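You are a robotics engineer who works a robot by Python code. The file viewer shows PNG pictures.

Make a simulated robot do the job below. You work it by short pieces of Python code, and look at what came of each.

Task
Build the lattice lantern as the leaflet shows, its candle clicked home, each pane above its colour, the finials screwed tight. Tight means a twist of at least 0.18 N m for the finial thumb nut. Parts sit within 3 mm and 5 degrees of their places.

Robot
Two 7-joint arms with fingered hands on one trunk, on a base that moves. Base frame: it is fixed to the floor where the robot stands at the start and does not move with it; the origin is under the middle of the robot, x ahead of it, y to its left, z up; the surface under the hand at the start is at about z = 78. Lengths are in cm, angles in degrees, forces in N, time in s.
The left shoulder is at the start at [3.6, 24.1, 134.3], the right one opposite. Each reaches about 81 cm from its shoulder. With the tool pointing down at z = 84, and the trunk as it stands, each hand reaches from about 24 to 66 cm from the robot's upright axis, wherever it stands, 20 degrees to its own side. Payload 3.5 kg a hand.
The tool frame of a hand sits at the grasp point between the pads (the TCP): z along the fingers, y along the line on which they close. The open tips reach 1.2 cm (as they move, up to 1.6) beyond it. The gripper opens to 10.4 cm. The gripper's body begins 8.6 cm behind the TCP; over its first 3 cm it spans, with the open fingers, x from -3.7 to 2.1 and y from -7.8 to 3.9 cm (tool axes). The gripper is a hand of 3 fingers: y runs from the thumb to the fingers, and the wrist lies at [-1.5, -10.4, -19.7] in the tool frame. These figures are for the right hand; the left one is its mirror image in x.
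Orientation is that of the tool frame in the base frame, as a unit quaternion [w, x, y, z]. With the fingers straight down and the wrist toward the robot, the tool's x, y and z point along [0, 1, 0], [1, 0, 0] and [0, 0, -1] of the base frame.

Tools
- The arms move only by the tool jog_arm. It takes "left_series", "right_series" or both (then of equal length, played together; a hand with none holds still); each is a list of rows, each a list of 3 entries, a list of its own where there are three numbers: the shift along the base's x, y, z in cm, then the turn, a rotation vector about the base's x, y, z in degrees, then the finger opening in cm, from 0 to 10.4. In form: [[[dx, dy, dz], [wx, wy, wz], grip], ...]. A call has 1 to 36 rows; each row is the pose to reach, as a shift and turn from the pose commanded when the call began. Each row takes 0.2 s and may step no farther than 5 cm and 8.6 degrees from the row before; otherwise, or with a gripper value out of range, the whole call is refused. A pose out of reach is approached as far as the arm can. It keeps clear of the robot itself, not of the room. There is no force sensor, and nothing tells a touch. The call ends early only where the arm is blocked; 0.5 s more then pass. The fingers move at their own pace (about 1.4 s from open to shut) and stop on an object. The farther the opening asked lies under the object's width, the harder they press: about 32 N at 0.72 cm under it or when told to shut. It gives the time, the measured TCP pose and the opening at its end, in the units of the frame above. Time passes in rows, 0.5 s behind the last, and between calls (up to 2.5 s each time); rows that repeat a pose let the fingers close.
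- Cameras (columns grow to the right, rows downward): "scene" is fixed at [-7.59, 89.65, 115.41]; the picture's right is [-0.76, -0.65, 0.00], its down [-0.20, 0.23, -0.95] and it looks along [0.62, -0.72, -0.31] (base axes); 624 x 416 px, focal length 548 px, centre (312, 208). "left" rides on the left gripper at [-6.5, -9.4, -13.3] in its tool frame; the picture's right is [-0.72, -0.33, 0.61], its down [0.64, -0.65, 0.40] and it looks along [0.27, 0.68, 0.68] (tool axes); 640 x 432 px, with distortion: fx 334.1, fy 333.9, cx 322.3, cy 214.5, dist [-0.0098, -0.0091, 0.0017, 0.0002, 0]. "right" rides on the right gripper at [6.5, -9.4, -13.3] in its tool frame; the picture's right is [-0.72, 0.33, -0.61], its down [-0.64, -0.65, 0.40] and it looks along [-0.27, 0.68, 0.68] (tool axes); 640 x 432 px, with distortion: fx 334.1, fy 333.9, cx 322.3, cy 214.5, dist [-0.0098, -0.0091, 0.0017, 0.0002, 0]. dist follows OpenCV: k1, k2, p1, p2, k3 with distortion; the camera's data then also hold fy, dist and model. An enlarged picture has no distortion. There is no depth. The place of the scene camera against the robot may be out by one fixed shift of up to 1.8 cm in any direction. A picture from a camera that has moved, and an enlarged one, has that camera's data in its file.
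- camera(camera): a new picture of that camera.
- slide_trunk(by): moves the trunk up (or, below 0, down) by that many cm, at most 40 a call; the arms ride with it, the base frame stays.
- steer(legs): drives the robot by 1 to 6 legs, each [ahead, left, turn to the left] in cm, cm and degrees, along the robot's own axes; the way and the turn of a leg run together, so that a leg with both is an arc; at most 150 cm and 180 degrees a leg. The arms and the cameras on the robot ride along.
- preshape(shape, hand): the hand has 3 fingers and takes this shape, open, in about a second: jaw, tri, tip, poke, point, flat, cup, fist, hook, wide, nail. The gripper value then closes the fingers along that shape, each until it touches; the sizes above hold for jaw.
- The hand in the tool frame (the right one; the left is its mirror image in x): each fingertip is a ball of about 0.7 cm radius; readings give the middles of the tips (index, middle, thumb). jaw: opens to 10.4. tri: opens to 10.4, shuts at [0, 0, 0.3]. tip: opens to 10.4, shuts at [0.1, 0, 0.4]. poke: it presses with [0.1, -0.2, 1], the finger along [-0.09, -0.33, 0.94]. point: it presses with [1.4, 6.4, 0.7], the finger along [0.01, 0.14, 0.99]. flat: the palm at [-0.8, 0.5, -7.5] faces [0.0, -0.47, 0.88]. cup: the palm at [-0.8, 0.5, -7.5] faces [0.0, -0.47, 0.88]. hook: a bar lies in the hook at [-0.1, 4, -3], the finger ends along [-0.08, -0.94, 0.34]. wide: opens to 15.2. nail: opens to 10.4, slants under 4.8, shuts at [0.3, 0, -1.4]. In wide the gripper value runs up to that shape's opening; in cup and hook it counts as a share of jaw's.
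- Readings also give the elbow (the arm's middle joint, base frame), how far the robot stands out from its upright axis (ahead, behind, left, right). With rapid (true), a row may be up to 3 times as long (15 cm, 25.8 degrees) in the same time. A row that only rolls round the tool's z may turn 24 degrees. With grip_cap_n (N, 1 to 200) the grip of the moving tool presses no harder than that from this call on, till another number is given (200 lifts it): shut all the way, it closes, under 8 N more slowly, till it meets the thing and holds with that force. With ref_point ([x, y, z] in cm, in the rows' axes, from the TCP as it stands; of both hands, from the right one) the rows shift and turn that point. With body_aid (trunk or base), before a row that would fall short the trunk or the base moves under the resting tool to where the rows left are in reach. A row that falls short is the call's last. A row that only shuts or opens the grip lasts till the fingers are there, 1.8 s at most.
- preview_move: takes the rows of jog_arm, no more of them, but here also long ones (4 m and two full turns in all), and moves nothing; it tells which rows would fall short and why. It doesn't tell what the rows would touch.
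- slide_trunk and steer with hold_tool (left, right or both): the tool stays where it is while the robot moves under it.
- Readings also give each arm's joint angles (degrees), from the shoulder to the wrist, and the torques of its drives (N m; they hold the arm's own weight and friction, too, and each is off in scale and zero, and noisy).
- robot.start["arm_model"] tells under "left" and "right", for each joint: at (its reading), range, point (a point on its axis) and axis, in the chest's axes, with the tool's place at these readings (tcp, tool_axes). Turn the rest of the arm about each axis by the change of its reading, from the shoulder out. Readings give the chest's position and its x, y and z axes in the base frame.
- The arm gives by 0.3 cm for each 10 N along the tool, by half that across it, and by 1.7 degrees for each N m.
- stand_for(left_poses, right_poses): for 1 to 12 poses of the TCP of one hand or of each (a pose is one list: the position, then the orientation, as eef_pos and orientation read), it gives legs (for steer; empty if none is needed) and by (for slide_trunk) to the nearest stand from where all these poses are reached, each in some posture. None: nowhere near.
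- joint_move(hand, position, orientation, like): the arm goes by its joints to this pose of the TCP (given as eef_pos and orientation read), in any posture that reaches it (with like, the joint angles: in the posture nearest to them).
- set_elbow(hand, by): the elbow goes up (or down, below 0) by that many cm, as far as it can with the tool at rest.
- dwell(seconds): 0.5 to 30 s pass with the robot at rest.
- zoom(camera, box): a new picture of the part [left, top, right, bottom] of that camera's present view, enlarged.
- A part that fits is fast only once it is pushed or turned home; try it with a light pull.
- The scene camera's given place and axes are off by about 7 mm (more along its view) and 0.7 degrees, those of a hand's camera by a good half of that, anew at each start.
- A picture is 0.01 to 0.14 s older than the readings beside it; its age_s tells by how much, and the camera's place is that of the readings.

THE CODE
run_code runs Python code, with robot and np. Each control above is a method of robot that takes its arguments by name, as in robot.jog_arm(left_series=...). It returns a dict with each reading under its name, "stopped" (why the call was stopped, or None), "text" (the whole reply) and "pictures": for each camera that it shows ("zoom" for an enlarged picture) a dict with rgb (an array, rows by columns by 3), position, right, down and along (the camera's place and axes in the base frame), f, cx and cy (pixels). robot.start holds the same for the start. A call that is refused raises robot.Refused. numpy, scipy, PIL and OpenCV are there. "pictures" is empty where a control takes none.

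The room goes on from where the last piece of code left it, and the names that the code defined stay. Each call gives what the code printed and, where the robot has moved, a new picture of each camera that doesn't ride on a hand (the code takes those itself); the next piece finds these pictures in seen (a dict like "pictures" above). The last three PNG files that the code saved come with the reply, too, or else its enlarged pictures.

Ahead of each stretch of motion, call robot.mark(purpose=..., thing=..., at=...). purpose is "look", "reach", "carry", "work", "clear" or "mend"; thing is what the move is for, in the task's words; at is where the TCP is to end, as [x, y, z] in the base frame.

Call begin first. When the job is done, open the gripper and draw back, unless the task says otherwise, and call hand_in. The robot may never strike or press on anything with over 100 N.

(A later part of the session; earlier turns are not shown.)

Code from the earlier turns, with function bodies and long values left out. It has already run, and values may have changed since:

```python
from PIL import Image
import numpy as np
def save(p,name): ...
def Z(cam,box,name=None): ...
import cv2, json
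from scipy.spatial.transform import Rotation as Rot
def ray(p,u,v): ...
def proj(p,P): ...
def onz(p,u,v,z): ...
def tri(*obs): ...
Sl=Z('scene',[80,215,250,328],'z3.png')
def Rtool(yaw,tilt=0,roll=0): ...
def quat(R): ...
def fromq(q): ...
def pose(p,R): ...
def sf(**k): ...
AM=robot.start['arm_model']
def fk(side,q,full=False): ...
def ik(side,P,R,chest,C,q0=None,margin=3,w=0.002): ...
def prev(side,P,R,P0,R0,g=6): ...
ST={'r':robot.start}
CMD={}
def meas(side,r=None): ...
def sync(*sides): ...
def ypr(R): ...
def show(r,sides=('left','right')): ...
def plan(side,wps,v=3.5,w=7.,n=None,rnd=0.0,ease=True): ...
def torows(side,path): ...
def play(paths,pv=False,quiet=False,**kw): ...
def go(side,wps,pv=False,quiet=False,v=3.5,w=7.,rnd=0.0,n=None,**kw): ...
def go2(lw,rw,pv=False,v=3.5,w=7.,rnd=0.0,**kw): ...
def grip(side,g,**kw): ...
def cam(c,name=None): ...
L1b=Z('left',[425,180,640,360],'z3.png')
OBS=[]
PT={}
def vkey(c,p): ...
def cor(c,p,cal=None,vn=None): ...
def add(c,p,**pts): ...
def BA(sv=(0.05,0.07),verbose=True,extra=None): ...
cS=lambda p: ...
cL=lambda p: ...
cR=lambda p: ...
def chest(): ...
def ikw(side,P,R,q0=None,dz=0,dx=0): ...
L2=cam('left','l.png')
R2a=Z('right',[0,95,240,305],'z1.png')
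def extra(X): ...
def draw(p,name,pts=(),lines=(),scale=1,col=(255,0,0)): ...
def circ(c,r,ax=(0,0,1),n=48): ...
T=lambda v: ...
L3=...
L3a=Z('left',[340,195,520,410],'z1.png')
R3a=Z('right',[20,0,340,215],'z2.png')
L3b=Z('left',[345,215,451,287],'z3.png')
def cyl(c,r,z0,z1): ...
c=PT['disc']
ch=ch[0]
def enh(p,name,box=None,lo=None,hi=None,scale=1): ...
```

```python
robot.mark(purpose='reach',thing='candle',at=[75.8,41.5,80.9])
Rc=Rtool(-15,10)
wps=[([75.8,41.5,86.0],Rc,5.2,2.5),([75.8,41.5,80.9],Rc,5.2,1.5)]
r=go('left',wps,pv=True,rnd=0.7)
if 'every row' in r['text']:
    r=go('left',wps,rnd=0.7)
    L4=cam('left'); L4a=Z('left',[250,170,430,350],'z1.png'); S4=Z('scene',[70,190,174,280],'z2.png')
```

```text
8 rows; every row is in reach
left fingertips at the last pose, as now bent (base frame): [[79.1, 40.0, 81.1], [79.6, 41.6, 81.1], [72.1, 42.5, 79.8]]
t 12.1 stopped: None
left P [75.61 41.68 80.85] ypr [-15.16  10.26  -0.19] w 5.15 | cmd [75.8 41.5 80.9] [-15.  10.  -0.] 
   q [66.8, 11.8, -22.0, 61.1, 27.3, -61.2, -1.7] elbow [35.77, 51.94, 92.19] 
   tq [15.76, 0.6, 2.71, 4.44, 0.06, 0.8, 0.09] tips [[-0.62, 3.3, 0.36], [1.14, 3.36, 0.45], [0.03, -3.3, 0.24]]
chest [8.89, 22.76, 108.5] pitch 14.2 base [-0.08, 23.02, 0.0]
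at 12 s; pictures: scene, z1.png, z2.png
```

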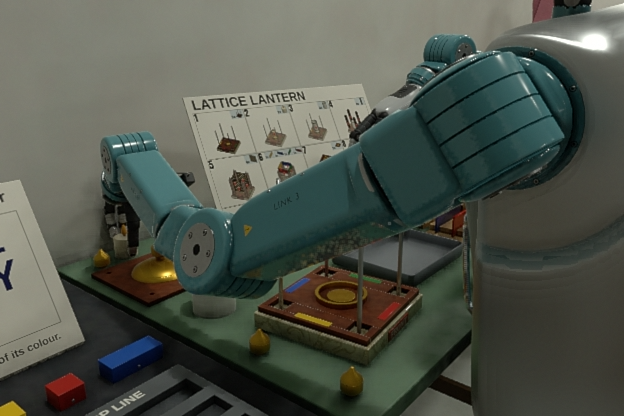

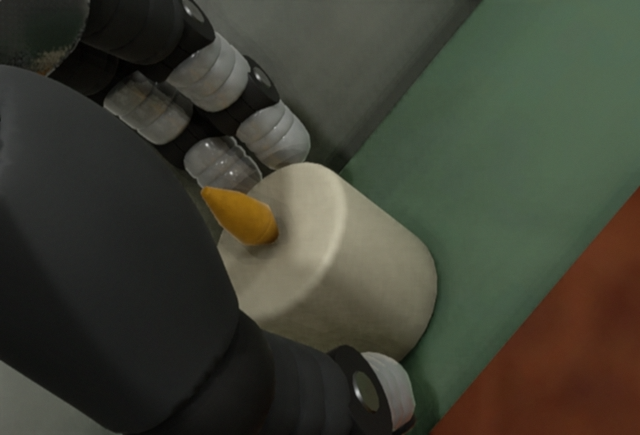

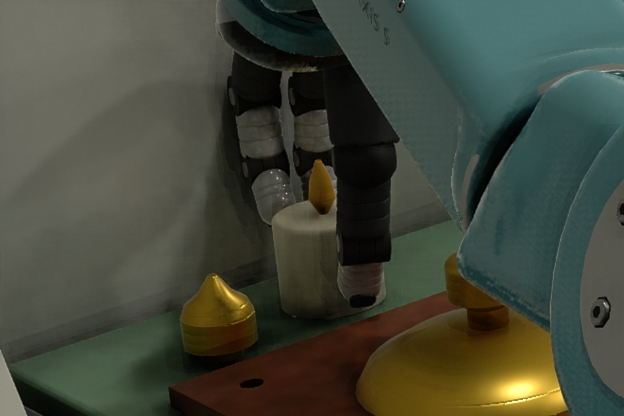

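```python
print('flame pred',proj(cL(L4a),PT['flame']),'seen (202,189)')
add('left',L4a,flame=(203,189))
r=grip('left',2.8)
L5a=Z('left',[250,170,430,350],'z1.png'); S5=Z('scene',[70,190,174,280],'z2.png')
```

```text
flame pred [[201.6  185.69]] seen (202,189)
t 13.2 stopped: None
left P [75.61 41.69 80.86] ypr [-15.16  10.26  -0.19] w 3.0 | cmd [75.8 41.5 80.9] [-15.  10.  -0.] 
   q [66.8, 11.8, -22.0, 61.1, 27.3, -61.2, -1.7] elbow [35.95, 51.89, 91.87] 
   tq [16.13, 0.69, 2.9, 4.48, 0.1, 0.75, 0.02] tips [[-0.71, 2.32, 0.3], [1.06, 2.35, 0.3], [-0.03, -2.18, 0.19]]
chest [8.89, 22.76, 108.5] pitch 14.2 base [-0.08, 23.02, 0.0]
at 13 s; pictures: scene, z1.png, z2.png
```

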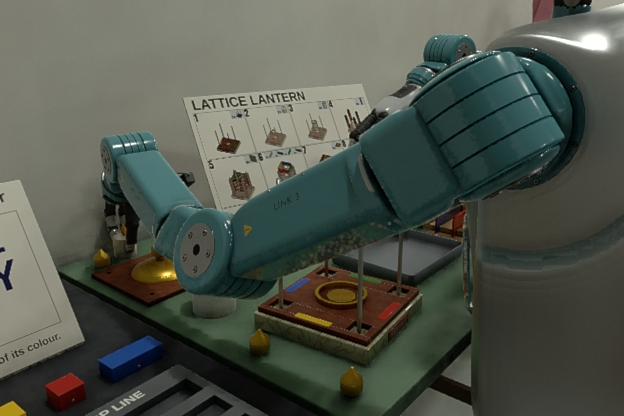

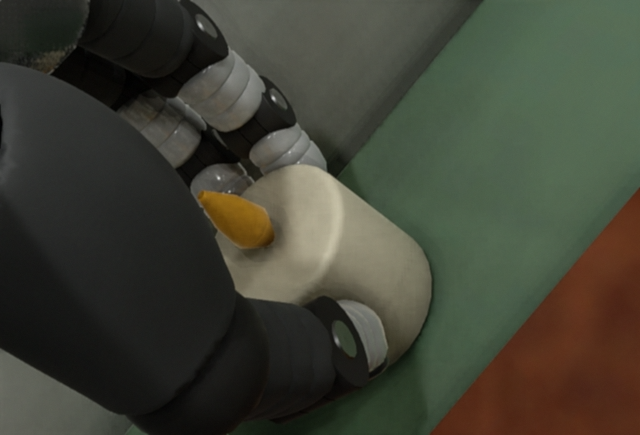

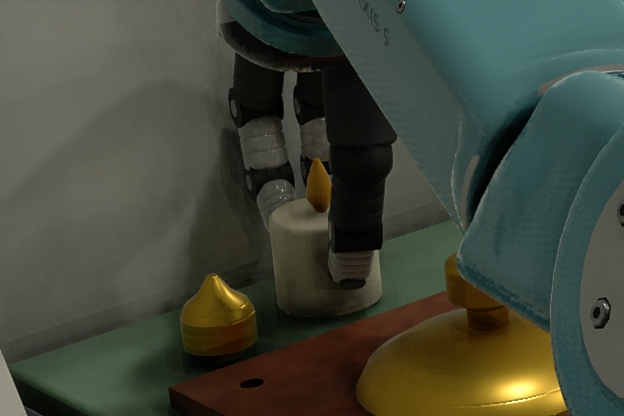

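```python
def ikb(side,P,R,ch,C,n=6):
    best=None; m=AM[side]; lo=np.array(m['range'])[:,0]; hi=np.array(m['range'])[:,1]; rs=np.random.RandomState(0)
    for k in range(n):
        q0=np.array([30,25,-25,110,30,-80,20.])+rs.randn(7)*np.array([25,20,30,10,30,15,30])*(k>0)
        q,e=ik(side,P,R,ch,C,q0,margin=1)
        mg=np.min(np.minimum(q-lo,hi-q))
        sc=-e*100+mg
        if best is None or sc>best[0]: best=(sc,q,e,mg)
    return best
tests=[('cand hi','left',[33.4,35,102],Rtool(15,10)),('cand lo','left',[33.4,35,84],Rtool(15,10)),('chim hi','left',[33.4,35,107],Rtool(15,0)),
 ('A98 hi','right',[38.3,41.6,115],Rtool(98)),('A98 lo','right',[38.3,41.6,95],Rtool(98)),('A8 hi','right',[38.3,41.6,115],Rtool(8)),('A8 lo','right',[38.3,41.6,95],Rtool(8)),
 ('D98 hi','right',[28.5,28.5,115],Rtool(98)),('C98 hi','right',[26.9,39.9,115],Rtool(98)),('front hi','right',[27.7,34.2,110],Rtool(8)),('front lo','right',[27.7,34.2,91],Rtool(8)),('back lo','right',[39.1,35.9,91],Rtool(8)),('left lo','right',[32.6,40.8,91],Rtool(98)),('post4','right',[45.9,-23.4,93.5],Rtool(0)),('post4 90','right',[45.9,-23.4,93.5],Rtool(90))]
for by,dz in [(23,0),(23,4),(23,8),(28,4),(28,8)]:
    ch=np.array([1.6-0.15*dz,by,134.3+dz]); C=Rot.from_euler('y',max(0,2.5-0.3*dz),degrees=True).as_matrix()
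    print(by,dz,[(nm,round(b[2],1),int(b[3])) for nm,s,P,R in tests for b in [ikb(s,P,R,ch,C,4)]])
```

```text
23 0 [('cand hi', 0.0, 5), ('cand lo', 0.0, 36), ('chim hi', 0.0, 1), ('A98 hi', 0.0, 7), ('A98 lo', 0.0, 8), ('A8 hi', 0.0, 1), ('A8 lo', 0.0, 2), ('D98 hi', 0.0, 18), ('C98 hi', 0.0, 12), ('front hi', 0.0, 1), ('front lo', 0.0, 17), ('back lo', 0.0, 11), ('left lo', 0.0, 13), ('post4', 0.0, 53), ('post4 90', 0.3, 10)]
23 4 [('cand hi', 0.0, 11), ('cand lo', 0.0, 42), ('chim hi', 0.0, 6), ('A98 hi', 0.0, 8), ('A98 lo', 0.0, 5), ('A8 hi', 0.0, 1), ('A8 lo', 0.0, 1), ('D98 hi', 0.0, 22), ('C98 hi', 0.0, 14), ('front hi', 0.0, 1), ('front lo', 0.0, 17), ('back lo', 0.0, 10), ('left lo', 0.0, 11), ('post4', 0.0, 61), ('post4 90', 1.8, 9)]
23 8 [('cand hi', 0.0, 18), ('cand lo', 0.0, 39), ('chim hi', 0.0, 12), ('A98 hi', 0.0, 8), ('A98 lo', 0.0, 1), ('A8 hi', 0.0, 1), ('A8 lo', 0.0, 1), ('D98 hi', 0.0, 27), ('C98 hi', 0.0, 16), ('front hi', 0.0, 7), ('front lo', 0.0, 16), ('back lo', 0.0, 8), ('left lo', 0.0, 6), ('post4', 0.0, 70), ('post4 90', 3.6, 9)]
28 4 [('cand hi', 0.0, 17), ('cand lo', 0.0, 35), ('chim hi', 0.0, 9), ('A98 hi', 0.0, 17), ('A98 lo', 0.0, 15), ('A8 hi', 0.0, 3), ('A8 lo', 0.0, 10), ('D98 hi', 0.0, 19), ('C98 hi', 0.0, 22), ('front hi', 0.0, 5), ('front lo', 0.0, 25), ('back lo', 0.0, 18), ('left lo', 0.0, 21), ('post4', 0.0, 70), ('post4 90', 4.1, 9)]
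28 8 [('cand hi', 0.0, 22), ('cand lo', 0.0, 32), ('chim hi', 0.0, 12), ('A98 hi', 0.0, 17), ('A98 lo', 0.0, 12), ('A8 hi', 0.0, 9), ('A8 lo', 0.0, 9), ('D98 hi', 0.0, 22), ('C98 hi', 0.0, 24), ('front hi', 0.0, 8), ('front lo', 0.0, 24), ('back lo', 0.0, 16), ('left lo', 0.0, 17), ('post4', 0.0, 60), ('post4 90', 5.8, 9)]
at 13 s; pictures: none, as the robot has not moved
```

```python
robot.mark(purpose='carry',thing='candle',at=[33.4,35.05,84.2])
r=go('left',[([75.5,41.6,84.5],None,2.2,1.8),([68,43,88.5],Rtool(-12,10),2.2,3)],rnd=0.8)
L6a=Z('left',[250,170,430,350],'z1.png')
if r['left_width']>2.6:
    r=robot.slide_trunk(by=31); ST['r']=r; sync(); show(r); print(r['text'][:200])
    R6=cam('right','r.png')
```

```text
t 14.9 stopped: None
left P [67.89 43.04 88.6 ] ypr [-12.14  10.28  -0.05] w 2.67 | cmd [68.  43.  88.5] [-12.  10.   0.] 
   q [60.3, 18.6, -19.1, 93.3, 25.8, -83.8, 10.3] elbow [33.34, 55.76, 89.7] 
   tq [14.78, 1.31, 3.57, 3.23, 0.02, 0.65, -0.03] tips [[-0.49, 2.23, 0.4], [1.24, 2.23, 0.42], [0.03, -2.23, 0.35]]
chest [8.89, 22.76, 108.5] pitch 14.2 base [-0.08, 23.02, 0.0]
t 19.2 stopped: None
left P [ 67.98  42.93 119.41] ypr [-11.99  10.43   0.12] w 2.7 | cmd [ 67.98  42.93 119.41] [-11.99  10.43   0.12] 
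   q [59.4, 12.6, -19.9, 66.4, 25.2, -71.5, 2.1] elbow [29.62, 52.5, 125.55] 
   tq [17.2, 1.07, 2.85, 4.19, 0.04, 0.7, 0.04] tips [[-0.59, 2.25, 0.34], [1.12, 2.21, 0.34], [0.03, -2.23, 0.35]]
right P [ 41.97  12.01 124.97] ypr [69.77 10.13  0.06] w 10.36 | cmd [ 41.97  12.01 124.97] [69.77 10.13  0.06] 
   q [59.9, 43.8, -42.2, 115.4, 86.6, -74.3, -9.8] elbow [24.1, -20.82, 128.82] 
   tq [15.94, 0.33, 4.9, 0.87, 0.21, 0.85, 0.14] tips [[0.61, 5.84, 0.35], [-1.17, 5.88, 0.46], [0.05, -5.88, 0.2]]
chest [0.93, 22.8, 139.15] pitch 1.5 base [-0.08, 23.02, 0.0]
time: 19.2
left_eef_pos: [67.98, 42.93, 119.41]
left_orientation: [0.07, 0.774, 0.627, 0.058]
left_width: 2.7
left_shape: jaw
left_fingertips: [[-0.59, 2.25, 0.34], [1.12, 2.21, 0.34], [0.03, -2.23, 0
at 19 s; pictures: scene, z1.png, r.png
```

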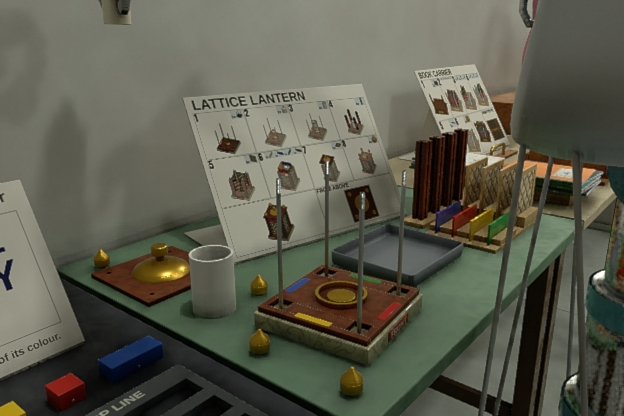

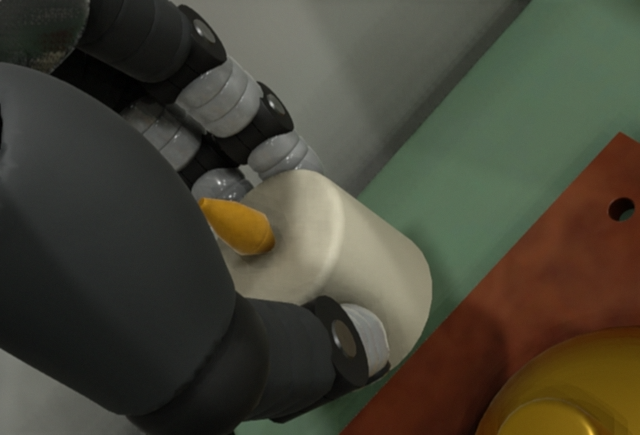

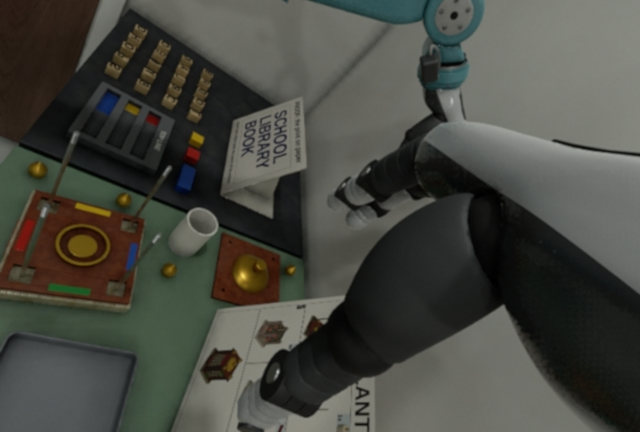

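```python
Rk=Rtool(15,10); ctr=PT['disc'].copy()
wps=[([36,35.5,104.5],Rtool(13,10),None,4),([33.3,34.9,101],Rk,None,3),([33.3,34.9,92],Rk,None,2.5)]
r=go('left',wps,pv=True,rnd=0.8)
if 'every row' in r['text']:
    r=go('left',wps,rnd=0.8)
    L7=cam('left','l.png'); R7=cam('right','r.png')
```

```text
16 rows; every row is in reach
left fingertips at the last pose, as now bent (base frame): [[35.5, 35.0, 92.0], [35.1, 36.6, 92.0], [31.2, 34.4, 91.3]]
t 22.8 stopped: None
left P [33.15 35.16 92.1 ] ypr [15.09  9.98 -0.01] w 2.7 | cmd [33.3 34.9 92. ] [15. 10.  0.] 
   q [-8.3, 15.4, -43.4, 113.3, -37.6, -73.2, 65.1] elbow [-0.16, 52.84, 109.98] 
   tq [2.19, -0.31, 1.22, 4.69, -0.56, 0.4, 0.05] tips [[-0.59, 2.25, 0.34], [1.12, 2.29, 0.48], [0.03, -2.23, 0.35]]
chest [0.89, 22.78, 139.34] pitch 1.5 base [-0.08, 23.02, 0.0]
at 23 s; pictures: scene, l.png, r.png
```

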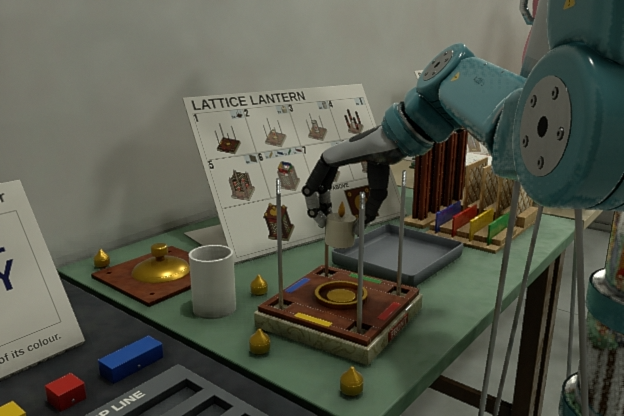

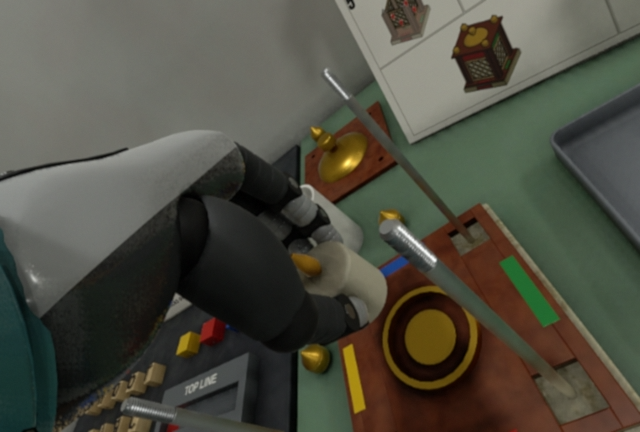

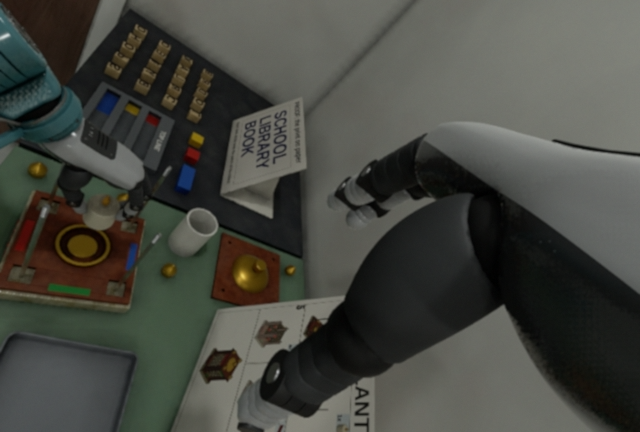

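```python
S7=Z('scene',[290,185,394,254]); R7a=Z('right',[40,170,147,275]); L7a=Z('left',[270,200,570,430])
P,R=meas('left'); T=lambda v:P+R.apply(v)
save(S7,'z1.png'); save(R7a,'z2.png'); save(L7a,'z3.png')
print(R.inv().apply(PT['C']-P+[0,0,8]),R.inv().apply(PT['D']-P+[0,0,8]))
```

```text
[  6.22  -2.26 -14.88] [ -5.24  -3.61 -15.11]
at 23 s; pictures: z1.png, z2.png, z3.png
```

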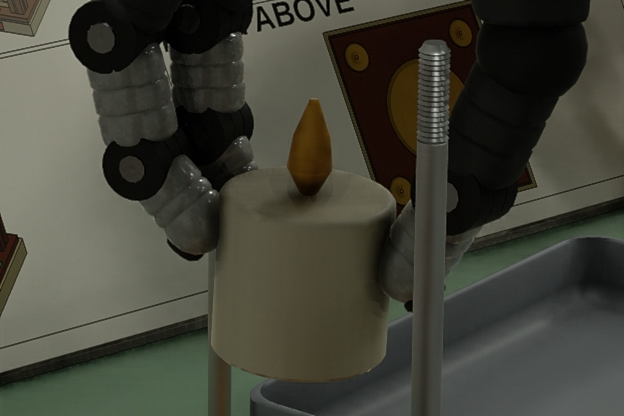

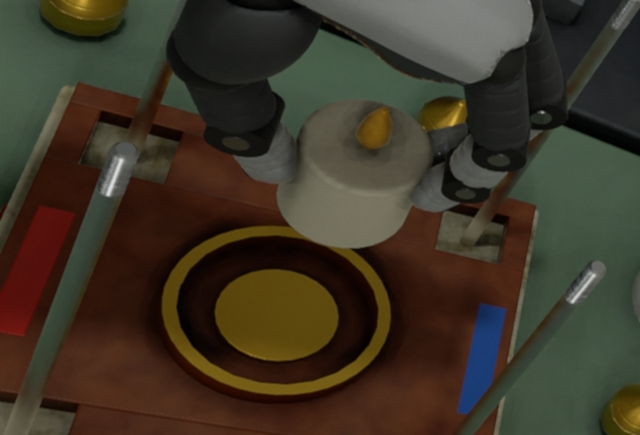

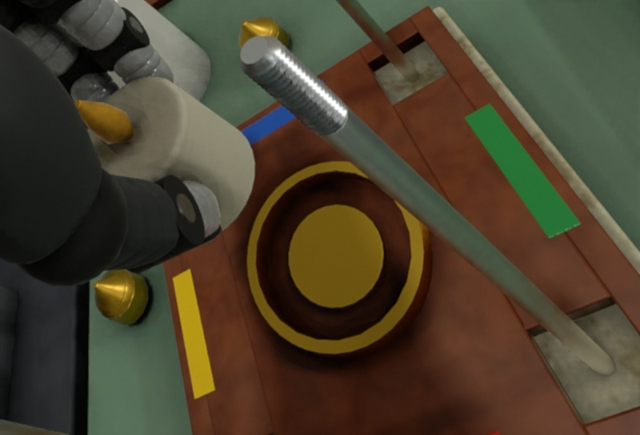

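```python
add('scene',S7,C=(433,43),fl2=(314,99))
add('right',R7a,D=(124,150),B=(597,268),disc=(277,314),fl2=(384,109),b3=(505,308),b4=(479,303))
add('left',L7a,D=(255,51),disc=(336,255),g1=(490,103),g2=(465,117),g3=(581,225),g4=(550,238),y1=(190,268),y2=(172,278),y3=(215,391),y4=(197,398),fl2=(76,103))
add('left',L7,B=(327,71),C=(127,406))
BA(extra=extra)
c=PT['fl2']
for nm,p in (('z1.png',cS(S7)),('z2.png',cR(R7a)),('z3.png',cL(L7a))):
    draw(p,nm,pts=[c],lines=cyl(c,1.9,c[2]-5.67,c[2]-2.25))
```

```text
scene [ 0.86 -0.26  1.44  0.14 -0.5   0.22] sd [0.21 0.28 0.19 0.08 0.11 0.07]
left [-0.11  0.35 -0.31  0.28 -0.05 -0.24] sd [0.16 0.19 0.17 0.09 0.08 0.09]
right [ 0.03  0.13  0.8   0.02 -0.11  0.02] sd [0.2  0.13 0.16 0.1  0.09 0.1 ]
rms 0.84 outliers [('scene', 'g1', array([-2.2, -1.3])), ('scene', 'y1', array([-3. , -0.2])), ('right', 'TR', array([ 2.2, -3.6])), ('right', 'TR', array([-5.4,  1.9])), ('right', 'y2', array([-0.5,  3. ])), ('left', 'f4', array([ 2.6, -2.2])), ('right', 'b1', array([1.1, 2.8])), ('right', 'b3', array([-0.1,  2.9])), ('left', 'B', array([-3.1,  0.3]))]
{'A': [38.28, 41.62, 98.16], 'B': [39.95, 30.18, 98.17], 'C': [26.83, 39.97, 98.17], 'D': [28.49, 28.53, 98.17], 'TL': [72.65, 29.56, 104.5], 'TR': [63.48, -10.64, 104.38], 'b1': [41.17, 33.69, 81.16], 'b2': [40.31, 33.54, 81.16], 'b3': [40.47, 38.65, 81.17], 'b4': [39.56, 38.49, 81.16], 'bc': [42.86, -3.4, 78.92], 'c1': [71.92, 35.02, 78.73], 'c2': [71.66, 50.55, 78.73], 'c3': [56.14, 50.18, 78.73], 'c4': [56.4, 34.82, 78.73], 'disc': [33.37, 35.08, 81.4], 'f1': [47.22, 37.07, 81.07], 'f2': [35.9, 47.9, 81.08], 'f4': [74.53, 47.03, 81.08], 'fl2': [33.14, 35.4, 94.79], 'flame': [75.92, 41.67, 83.74], 'g1': [36.92, 27.98, 81.16], 'g2': [36.79, 28.93, 81.16], 'g3': [31.98, 27.27, 81.16],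 'g4': [31.86, 28.21, 81.17], 'h1': [69.93, 36.94, 78.74], 'h2': [69.76, 48.55, 78.75], 'h3': [58.2, 48.35, 78.74], 'h4': [58.35, 36.78, 78.74], 'knob': [63.93, 42.63, 83.12], 'p1': [45.51, -6.39, 94.78], 'p2': [45.63, -12.03, 94.82], 'y1': [34.93, 41.96, 81.17], 'y2': [34.81, 42.97, 81.18], 'y3': [29.97, 41.25, 81.16], 'y4': [29.83, 42.16, 81.17]}
at 23 s; pictures: z1.png, z2.png, z3.png
```

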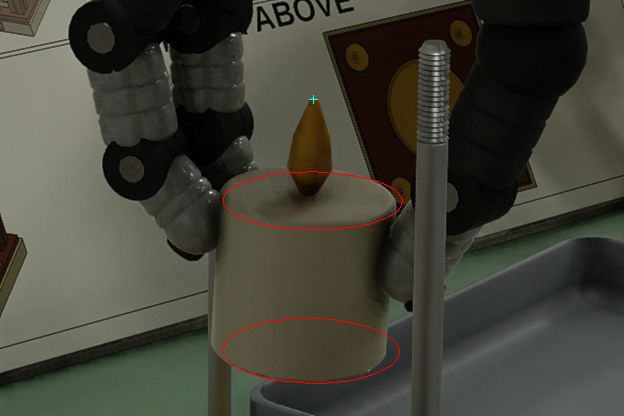

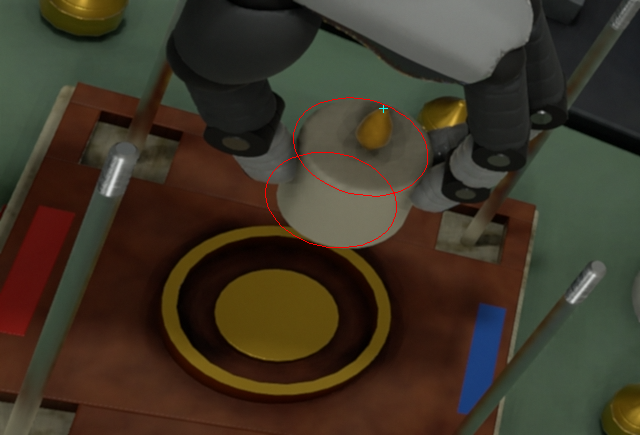

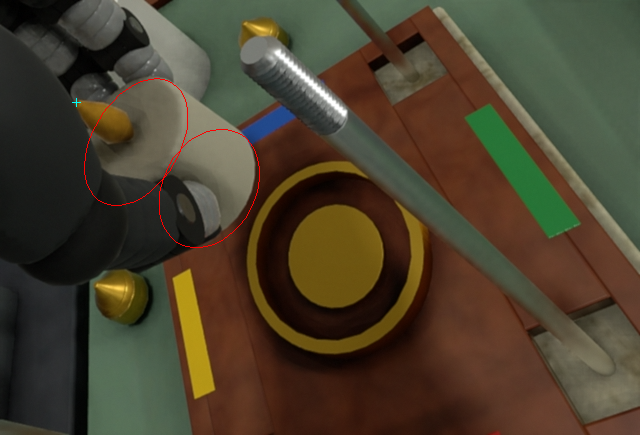

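```python
bt=tri((cS(S7),299,348),(cR(R7a),343,199)); tp=tri((cS(S7),307,198),(cR(R7a),365,146)); print(bt,tp,PT['fl2'])
ax=PT['fl2']-bt[0]; ax/=np.linalg.norm(ax); print(ax,np.degrees(np.arccos(ax[2])))
for nm,p in (('z1.png',cS(S7)),('z2.png',cR(R7a)),('z3.png',cL(L7a))):
    draw(p,nm,lines=[circ(bt[0],1.9,ax),circ(bt[0]+3.35*ax,1.9,ax)])
```

```text
(array([33.38, 35.53, 89.15]), [0.01, 0.01]) (array([33.22, 35.45, 92.57]), [0.03, 0.03]) [33.14 35.4  94.79]
[-0.04 -0.02  1.  ] 2.793210583493955
at 23 s; pictures: z1.png, z2.png, z3.png
```

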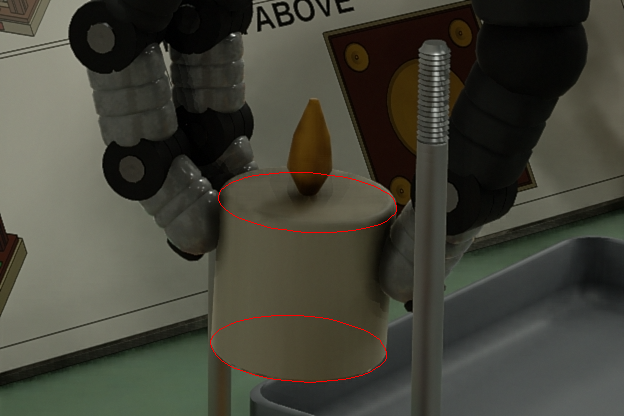

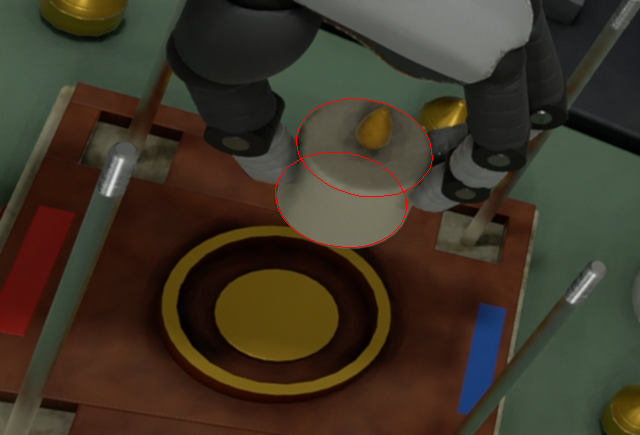

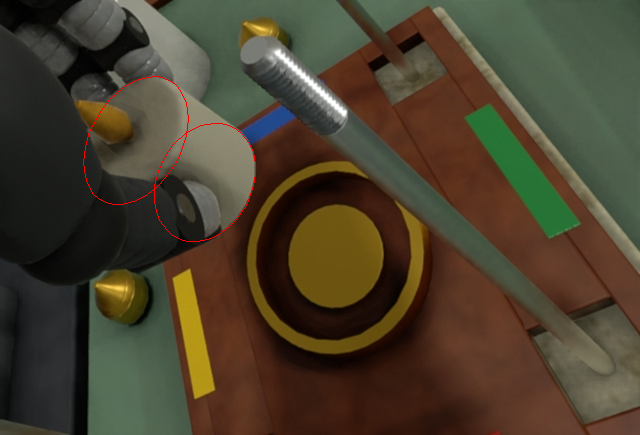

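```python
def align(a,b=(0,0,1)):
    a=np.asarray(a,float)/np.linalg.norm(a); b=np.asarray(b,float)/np.linalg.norm(b); v=np.cross(a,b); s=np.linalg.norm(v)
    return Rot.from_rotvec(v/max(s,1e-9)*np.arctan2(s,a@b))
def xf(side,cur,tgt,dR=Rot.identity()):
    P,R=CMD[side]; return np.asarray(tgt)+dR.apply(P-np.asarray(cur)),dR*R
Pn,Rn=xf('left',bt[0],PT['disc']+[0,0,0.7],align(ax))
print(Pn,ypr(Rn))
r=go('left',[(Pn+[0,0,4],Rn,None,2),(Pn,Rn,None,1.3)],rnd=0.5)
S8=Z('scene',[290,240,394,309]); R8a=Z('right',[30,190,137,295]); L8=cam('left','z3.png')
b8=PT['disc']+[0,0,0.7]
for nm,p in (('z1.png',cS(S8)),('z2.png',cR(R8a))):
    draw(p,nm,lines=[circ(b8,1.9),circ(b8+[0,0,3.35],1.9)])
```

```text
[33.41 34.52 84.96] [15.09  7.27 -0.58]
t 24.2 stopped: None
left P [33.32 34.64 84.85] ypr [15.19  7.   -0.85] w 2.7 | cmd [33.41 34.52 84.96] [15.09  7.27 -0.58] 
   q [-6.4, 13.5, -43.5, 97.5, -37.5, -63.2, 72.8] elbow [0.99, 51.79, 109.41] 
   tq [3.3, -1.31, 0.92, 4.83, -0.6, 0.31, 0.04] tips [[-0.59, 2.25, 0.34], [1.12, 2.29, 0.48], [0.03, -2.23, 0.35]]
chest [0.88, 22.79, 139.38] pitch 1.5 base [-0.08, 23.02, 0.0]
at 24 s; pictures: scene, z3.png, z1.png, z2.png
```

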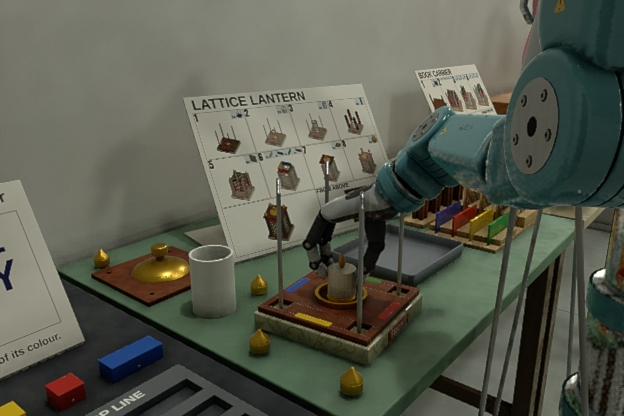

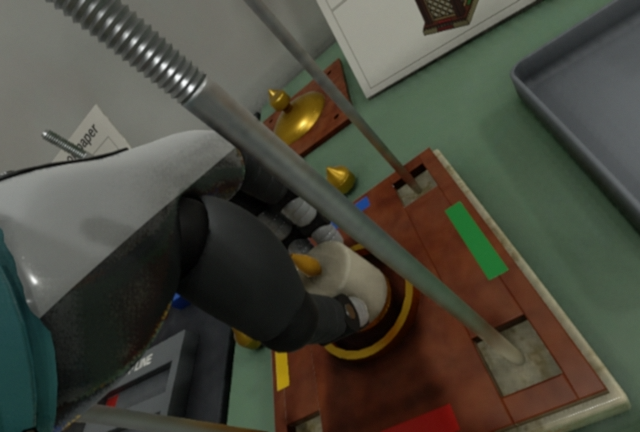

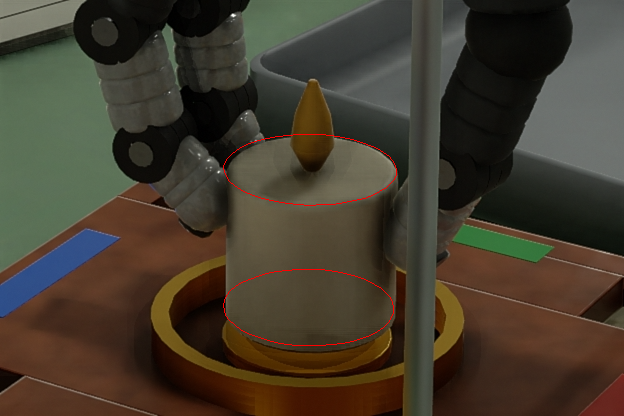

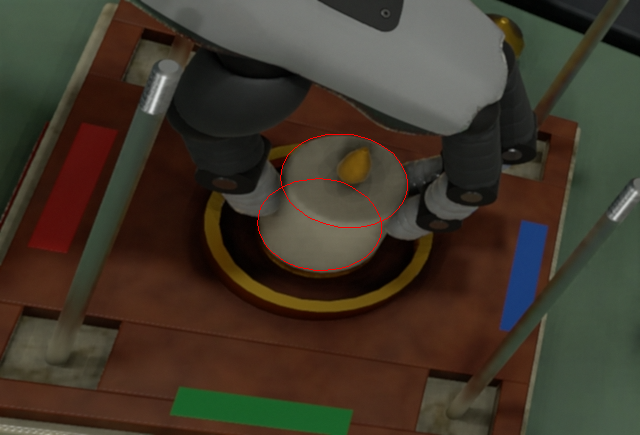

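```python
robot.mark(purpose='work',thing='candle',at=[33.4,34.5,84.0])
def wrench(side,r,r0):
    q=r[side+'_joint angles']; P,Tm,pts,axs=fk(side,q,True); C=np.array(r['chest axes']).T
    J=np.array([np.r_[np.cross(a,(P-p)/100),a] for p,a in zip(pts,axs)])
    dt=np.array(r[side+'_joint torques'])-np.array(r0[side+'_joint torques'])
    w=np.linalg.lstsq(J,dt,rcond=None)[0]; f=np.linalg.lstsq(J[:,:3],dt,rcond=None)[0]
    return (C@w[:3]).round(1),(C@w[3:]).round(2),(C@f).round(1)
r0=ST['r']; P0=CMD['left'][0].copy()
r=go('left',[(P0+[0.03,0,-1.2],None,None,0.3)])
print(wrench('left',r,r0))
S9=Z('scene',[290,240,394,309]); b9=PT['disc']
draw(cS(S9),'z1.png',lines=[circ(b9,1.9),circ(b9+[0,0,3.35],1.9)])
```

```text
t 25.9 stopped: None
left P [33.41 34.65 84.26] ypr [15.29  7.23 -0.97] w 2.77 | cmd [33.44 34.52 83.76] [15.09  7.27 -0.58] 
   q [-6.2, 13.2, -43.3, 96.0, -38.1, -62.0, 73.6] elbow [1.08, 51.72, 109.57] 
   tq [0.85, -1.4, -0.01, 0.84, 0.86, 0.5, 0.03] tips [[-0.57, 2.06, 0.44], [1.14, 2.31, 0.34], [0.03, -2.23, 0.35]]
chest [0.71, 22.86, 139.33] pitch 1.4 base [-0.09, 23.02, 0.0]
(array([  4.4,  -3.5, -14.9]), array([0.03, 0.23, 0.11]), array([  4.1,  -3.4, -15.3]))
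at 26 s; pictures: scene, z1.png
```

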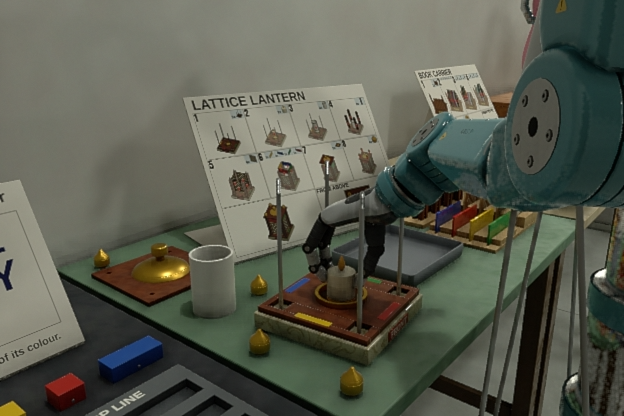

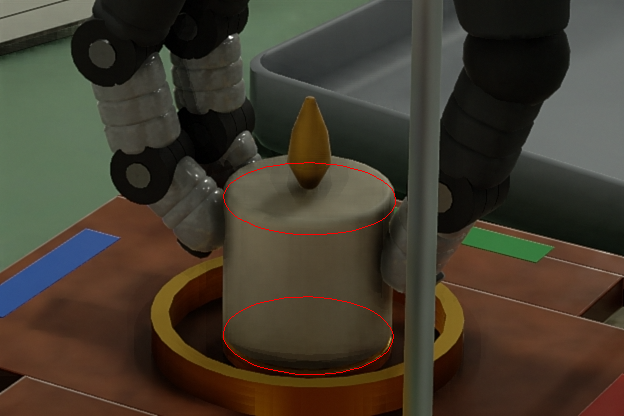

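```python
S9z=Z('scene',[315,280,367,315],'z1.png')
r=go('left',[(CMD['left'][0]+[0,0,-0.5],None,None,0.25)])
print(wrench('left',r,r0))
S10=Z('scene',[290,240,394,309]); draw(cS(S10),'z2.png',lines=[circ(b9,1.9),circ(b9+[0,0,3.35],1.9)])
S10z=Z('scene',[315,280,367,315],'z3.png')
```

```text
t 26.8 stopped: None
left P [33.35 34.71 84.31] ypr [15.22  7.49 -0.92] w 2.89 | cmd [33.44 34.52 83.26] [15.09  7.27 -0.58] 
   q [-6.3, 13.0, -43.3, 95.6, -38.5, -61.7, 74.0] elbow [1.04, 51.42, 109.63] 
   tq [-1.89, -0.57, -0.79, -1.57, 1.69, 0.39, 0.02] tips [[-0.59, 2.07, 0.35], [1.18, 2.24, 0.32], [0.07, -2.19, 0.29]]
chest [0.69, 22.85, 139.33] pitch 1.4 base [-0.08, 23.02, 0.0]
(array([  2.8,  -3.2, -22.2]), array([-0.26, -0.11, -0.09]), array([  2.9,  -3.7, -21.9]))
at 27 s; pictures: scene, z1.png, z2.png, z3.png
```

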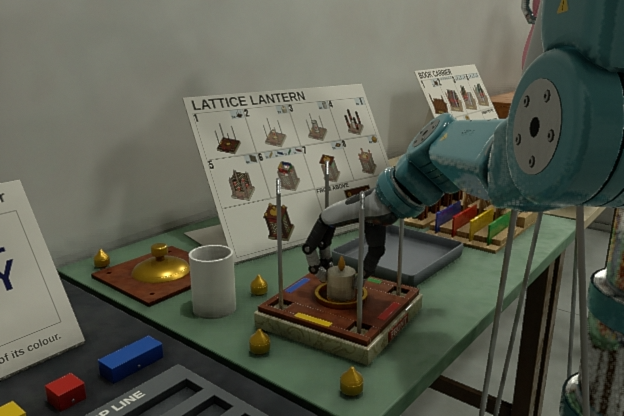

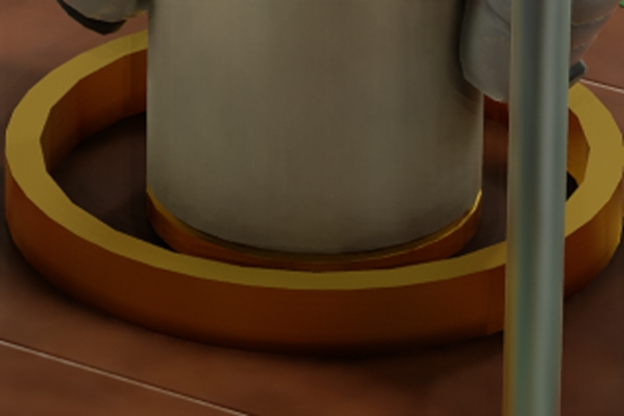

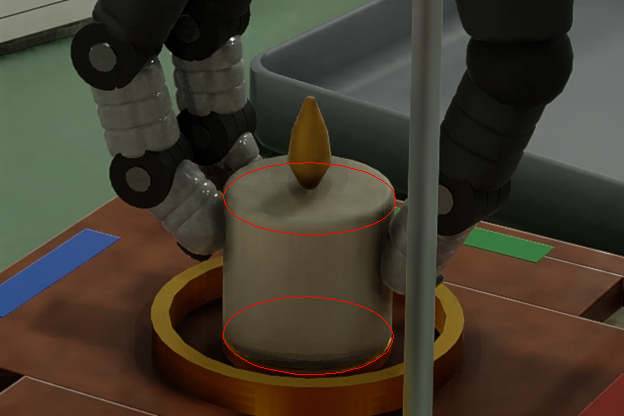

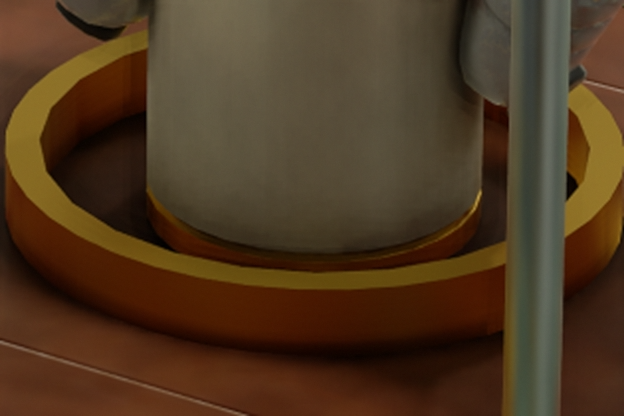

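```python
r=go('left',[([33.44,34.52,84.8],None,None,0.5)])
print(wrench('left',r,r0))
S11=Z('scene',[290,240,394,309]); draw(cS(S11),'z1.png',lines=[circ(b9,1.9),circ(b9+[0,0,3.35],1.9)])
S11z=Z('scene',[315,280,367,315],'z2.png')
```

```text
t 28.3 stopped: None
left P [33.3  34.72 84.93] ypr [15.28  6.91 -0.93] w 2.67 | cmd [33.44 34.52 84.8 ] [15.09  7.27 -0.58] 
   q [-6.5, 13.2, -43.1, 97.5, -37.6, -62.9, 72.6] elbow [0.99, 51.81, 109.3] 
   tq [2.84, -0.92, 0.72, 4.65, -0.6, 0.15, -0.03] tips [[-0.75, 2.11, 0.38], [1.04, 2.28, 0.42], [0.02, -2.22, 0.28]]
chest [0.85, 22.69, 139.41] pitch 1.5 base [-0.08, 23.02, 0.0]
(array([-1.2,  0.7,  0.3]), array([ 0.01, -0.08, -0.12]), array([-1.1,  0.6,  0.4]))
at 28 s; pictures: scene, z1.png, z2.png
```

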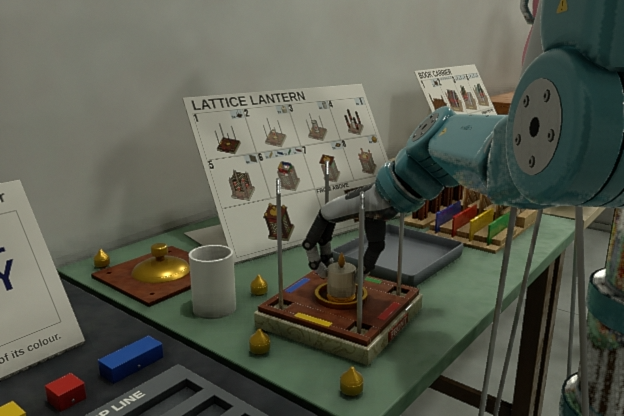

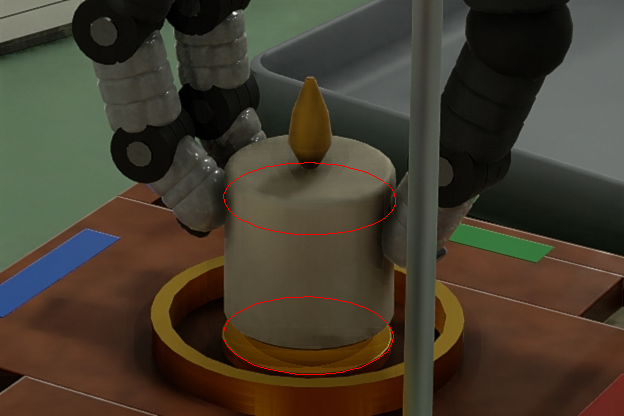

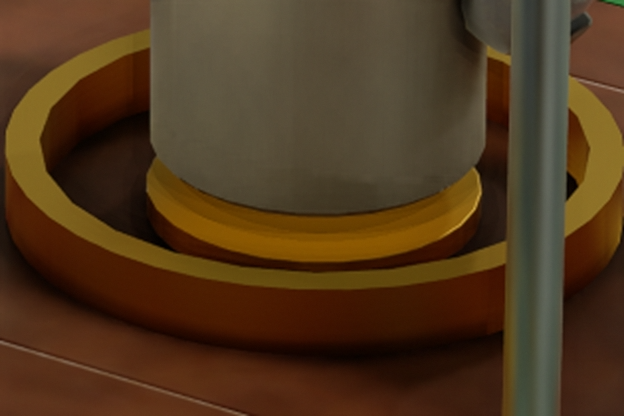

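```python
robot.mark(purpose='mend',thing='candle',at=[33.4,34.5,84.0])
def shift(p0,p1,box):
    x0,y0,x1,y1=box
    a=cv2.cvtColor(np.asarray(p0['rgb']).astype(np.uint8),cv2.COLOR_RGB2GRAY).astype(np.float32); b=cv2.cvtColor(np.asarray(p1['rgb']).astype(np.uint8),cv2.COLOR_RGB2GRAY).astype(np.float32)
    m=cv2.matchTemplate(b,a[y0:y1,x0:x1],cv2.TM_CCOEFF_NORMED); _,mx,_,(u,v)=cv2.minMaxLoc(m)
    def sp(f): return 0.5*(f[0]-f[2])/(f[0]-2*f[1]+f[2])
    try: return round(u+sp(m[v,u-1:u+2])-x0,1),round(v+sp(m[v-1:v+2,u])-y0,1),round(mx,2)
    except Exception: return u-x0,v-y0,round(mx,2)
r0=ST['r']
r=go('left',[([33.44,34.5,84.3],None,1.5,0.3),([33.44,34.5,82.8],None,1.5,0.4)])
print(wrench('left',r,r0))
S12=Z('scene',[290,240,394,309]); print(shift(S10,S12,(280,150,345,215)),shift(S10,S12,(150,330,230,400)))
S12z=Z('scene',[315,280,367,315],'z2.png'); save(S12,'z1.png')
```

```text
t 30.0 stopped: None
left P [33.51 34.56 84.26] ypr [15.29  7.48 -0.92] w 2.66 | cmd [33.44 34.5  82.8 ] [15.09  7.27 -0.58] 
   q [-6.4, 12.6, -42.9, 95.3, -38.7, -61.4, 73.8] elbow [0.83, 51.47, 109.35] 
   tq [-2.21, -0.26, -0.62, -4.07, 2.21, 0.78, 0.01] tips [[-0.73, 2.07, 0.28], [1.13, 2.28, 0.32], [0.07, -2.23, 0.31]]
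chest [0.55, 22.76, 139.45] pitch 1.4 base [-0.09, 23.02, 0.0]
(array([  9.4,  -5.6, -33.3]), array([-0.29, -0.12, -0.  ]), array([  9.6,  -6.1, -33.1]))
(np.float32(0.6), np.float32(-0.1), 0.99) (np.float32(-0.0), np.float32(-0.0), 1.0)
at 30 s; pictures: scene, z2.png, z1.png
```

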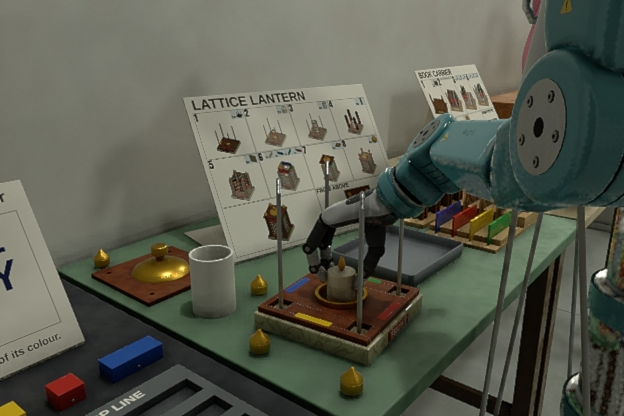

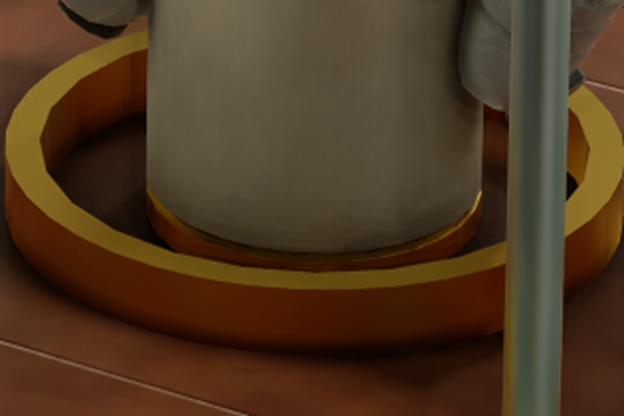

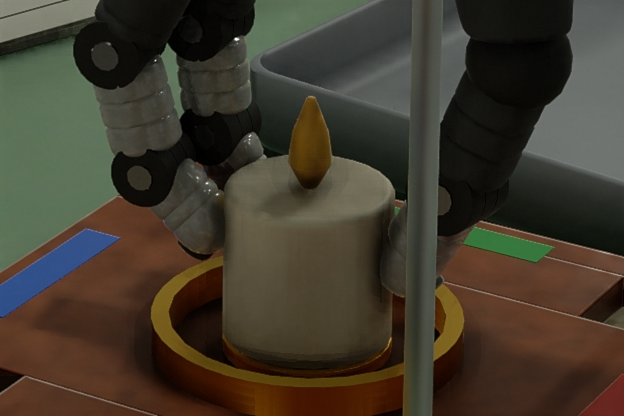

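```python
robot.mark(purpose='work',thing='candle',at=[33.4,34.5,84.45])
for z in (84.15,84.3,84.42):
    r=go('left',[([33.44,34.5,z],None,None,0.5)],quiet=True)
    S13=Z('scene',[290,240,394,309]); s=shift(S12,S13,(280,150,345,215))
    w=wrench('left',r,r0); print(z,r['left_eef_pos'],w[2],s,'finger',shift(S12,S13,(110,150,170,210)))
    if s[1]<-1.5 or w[2][2]>3.5: break
S13z=Z('scene',[315,280,367,315],'z2.png')
```

```text
84.15 [33.31, 34.67, 84.52] [ 1.2 -3.8 -6. ] (np.float32(0.0), np.float32(-0.0), 1.0) finger (np.float32(0.2), np.float32(-4.1), 0.97)
84.3 [33.31, 34.7, 84.54] [ 1.  -1.6 -1.7] (np.float32(0.1), np.float32(0.0), 1.0) finger (np.float32(0.3), np.float32(-4.8), 0.96)
84.42 [33.31, 34.7, 84.56] [ 0.7 -1.4  1.7] (np.float32(-0.6), np.float32(0.0), 0.99) finger (np.float32(-0.4), np.float32(-4.9), 0.96)
at 32 s; pictures: scene, z2.png
```

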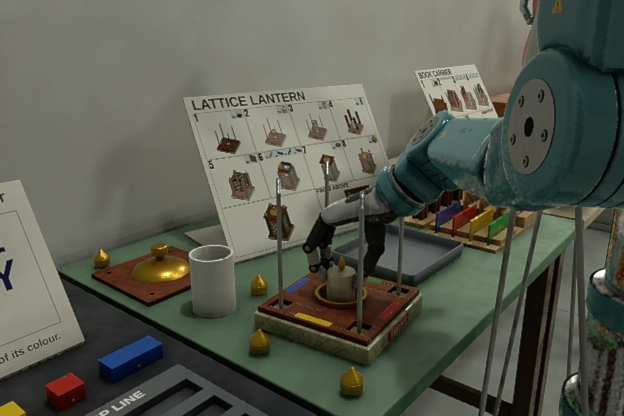

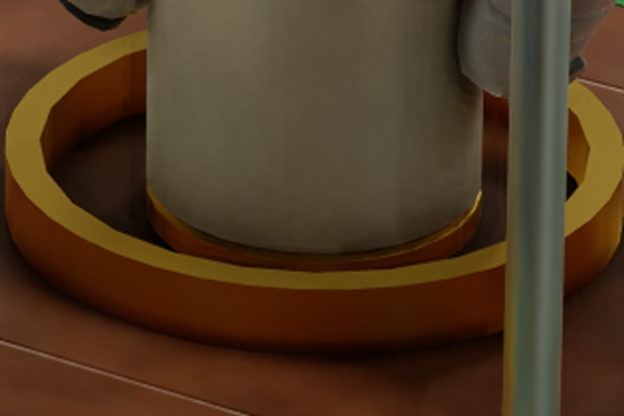

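```python
for z in (84.52,):
    r=go('left',[([33.44,34.5,z],None,None,0.5)],quiet=True)
    S13=Z('scene',[290,240,394,309]); s=shift(S12,S13,(280,150,345,215))
    w=wrench('left',r,r0); print(z,r['left_eef_pos'],w[2],s,'finger',shift(S12,S13,(110,150,170,210)),'ring',shift(S12,S13,(150,330,230,400)))
S13z=Z('scene',[315,280,367,315],'z2.png')
```

```text
84.52 [33.31, 34.71, 84.57] [ 0.5 -0.7  2.5] (np.float32(-0.6), np.float32(0.0), 0.99) finger (np.float32(-0.4), np.float32(-5.4), 0.95) ring (np.float32(0.0), np.float32(-0.0), 1.0)
at 32 s; pictures: scene, z2.png
```

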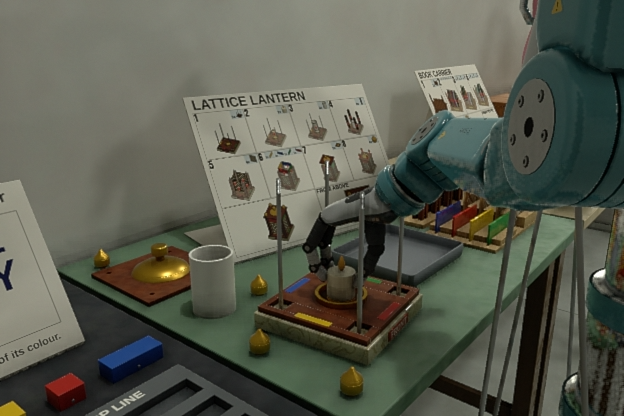

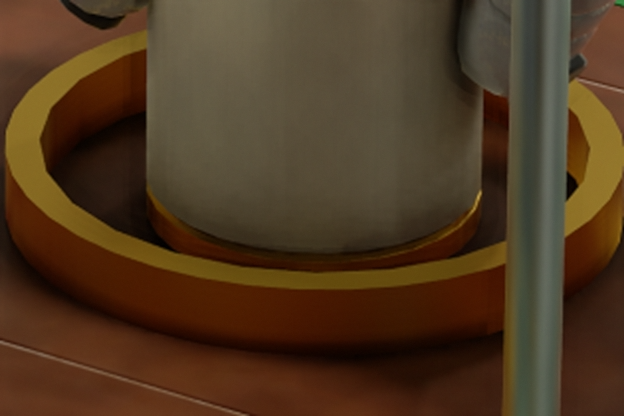

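```python
for z in (84.62,):
    r=go('left',[([33.44,34.5,z],None,None,0.5)],quiet=True)
    S13=Z('scene',[290,240,394,309]); s=shift(S12,S13,(280,150,345,215))
    w=wrench('left',r,r0); print(z,r['left_eef_pos'],w[2],s,'finger',shift(S12,S13,(110,150,170,210)),'ring',shift(S12,S13,(150,330,230,400)))
```

```text
84.62 [33.31, 34.78, 84.36] [-0.1  0.3  6.7] (np.float32(-0.6), np.float32(0.0), 0.99) finger (np.float32(-0.5), np.float32(-6.0), 0.95) ring (np.float32(0.0), np.float32(-0.0), 1.0)
at 33 s; pictures: scene, 129_zoom.png
```

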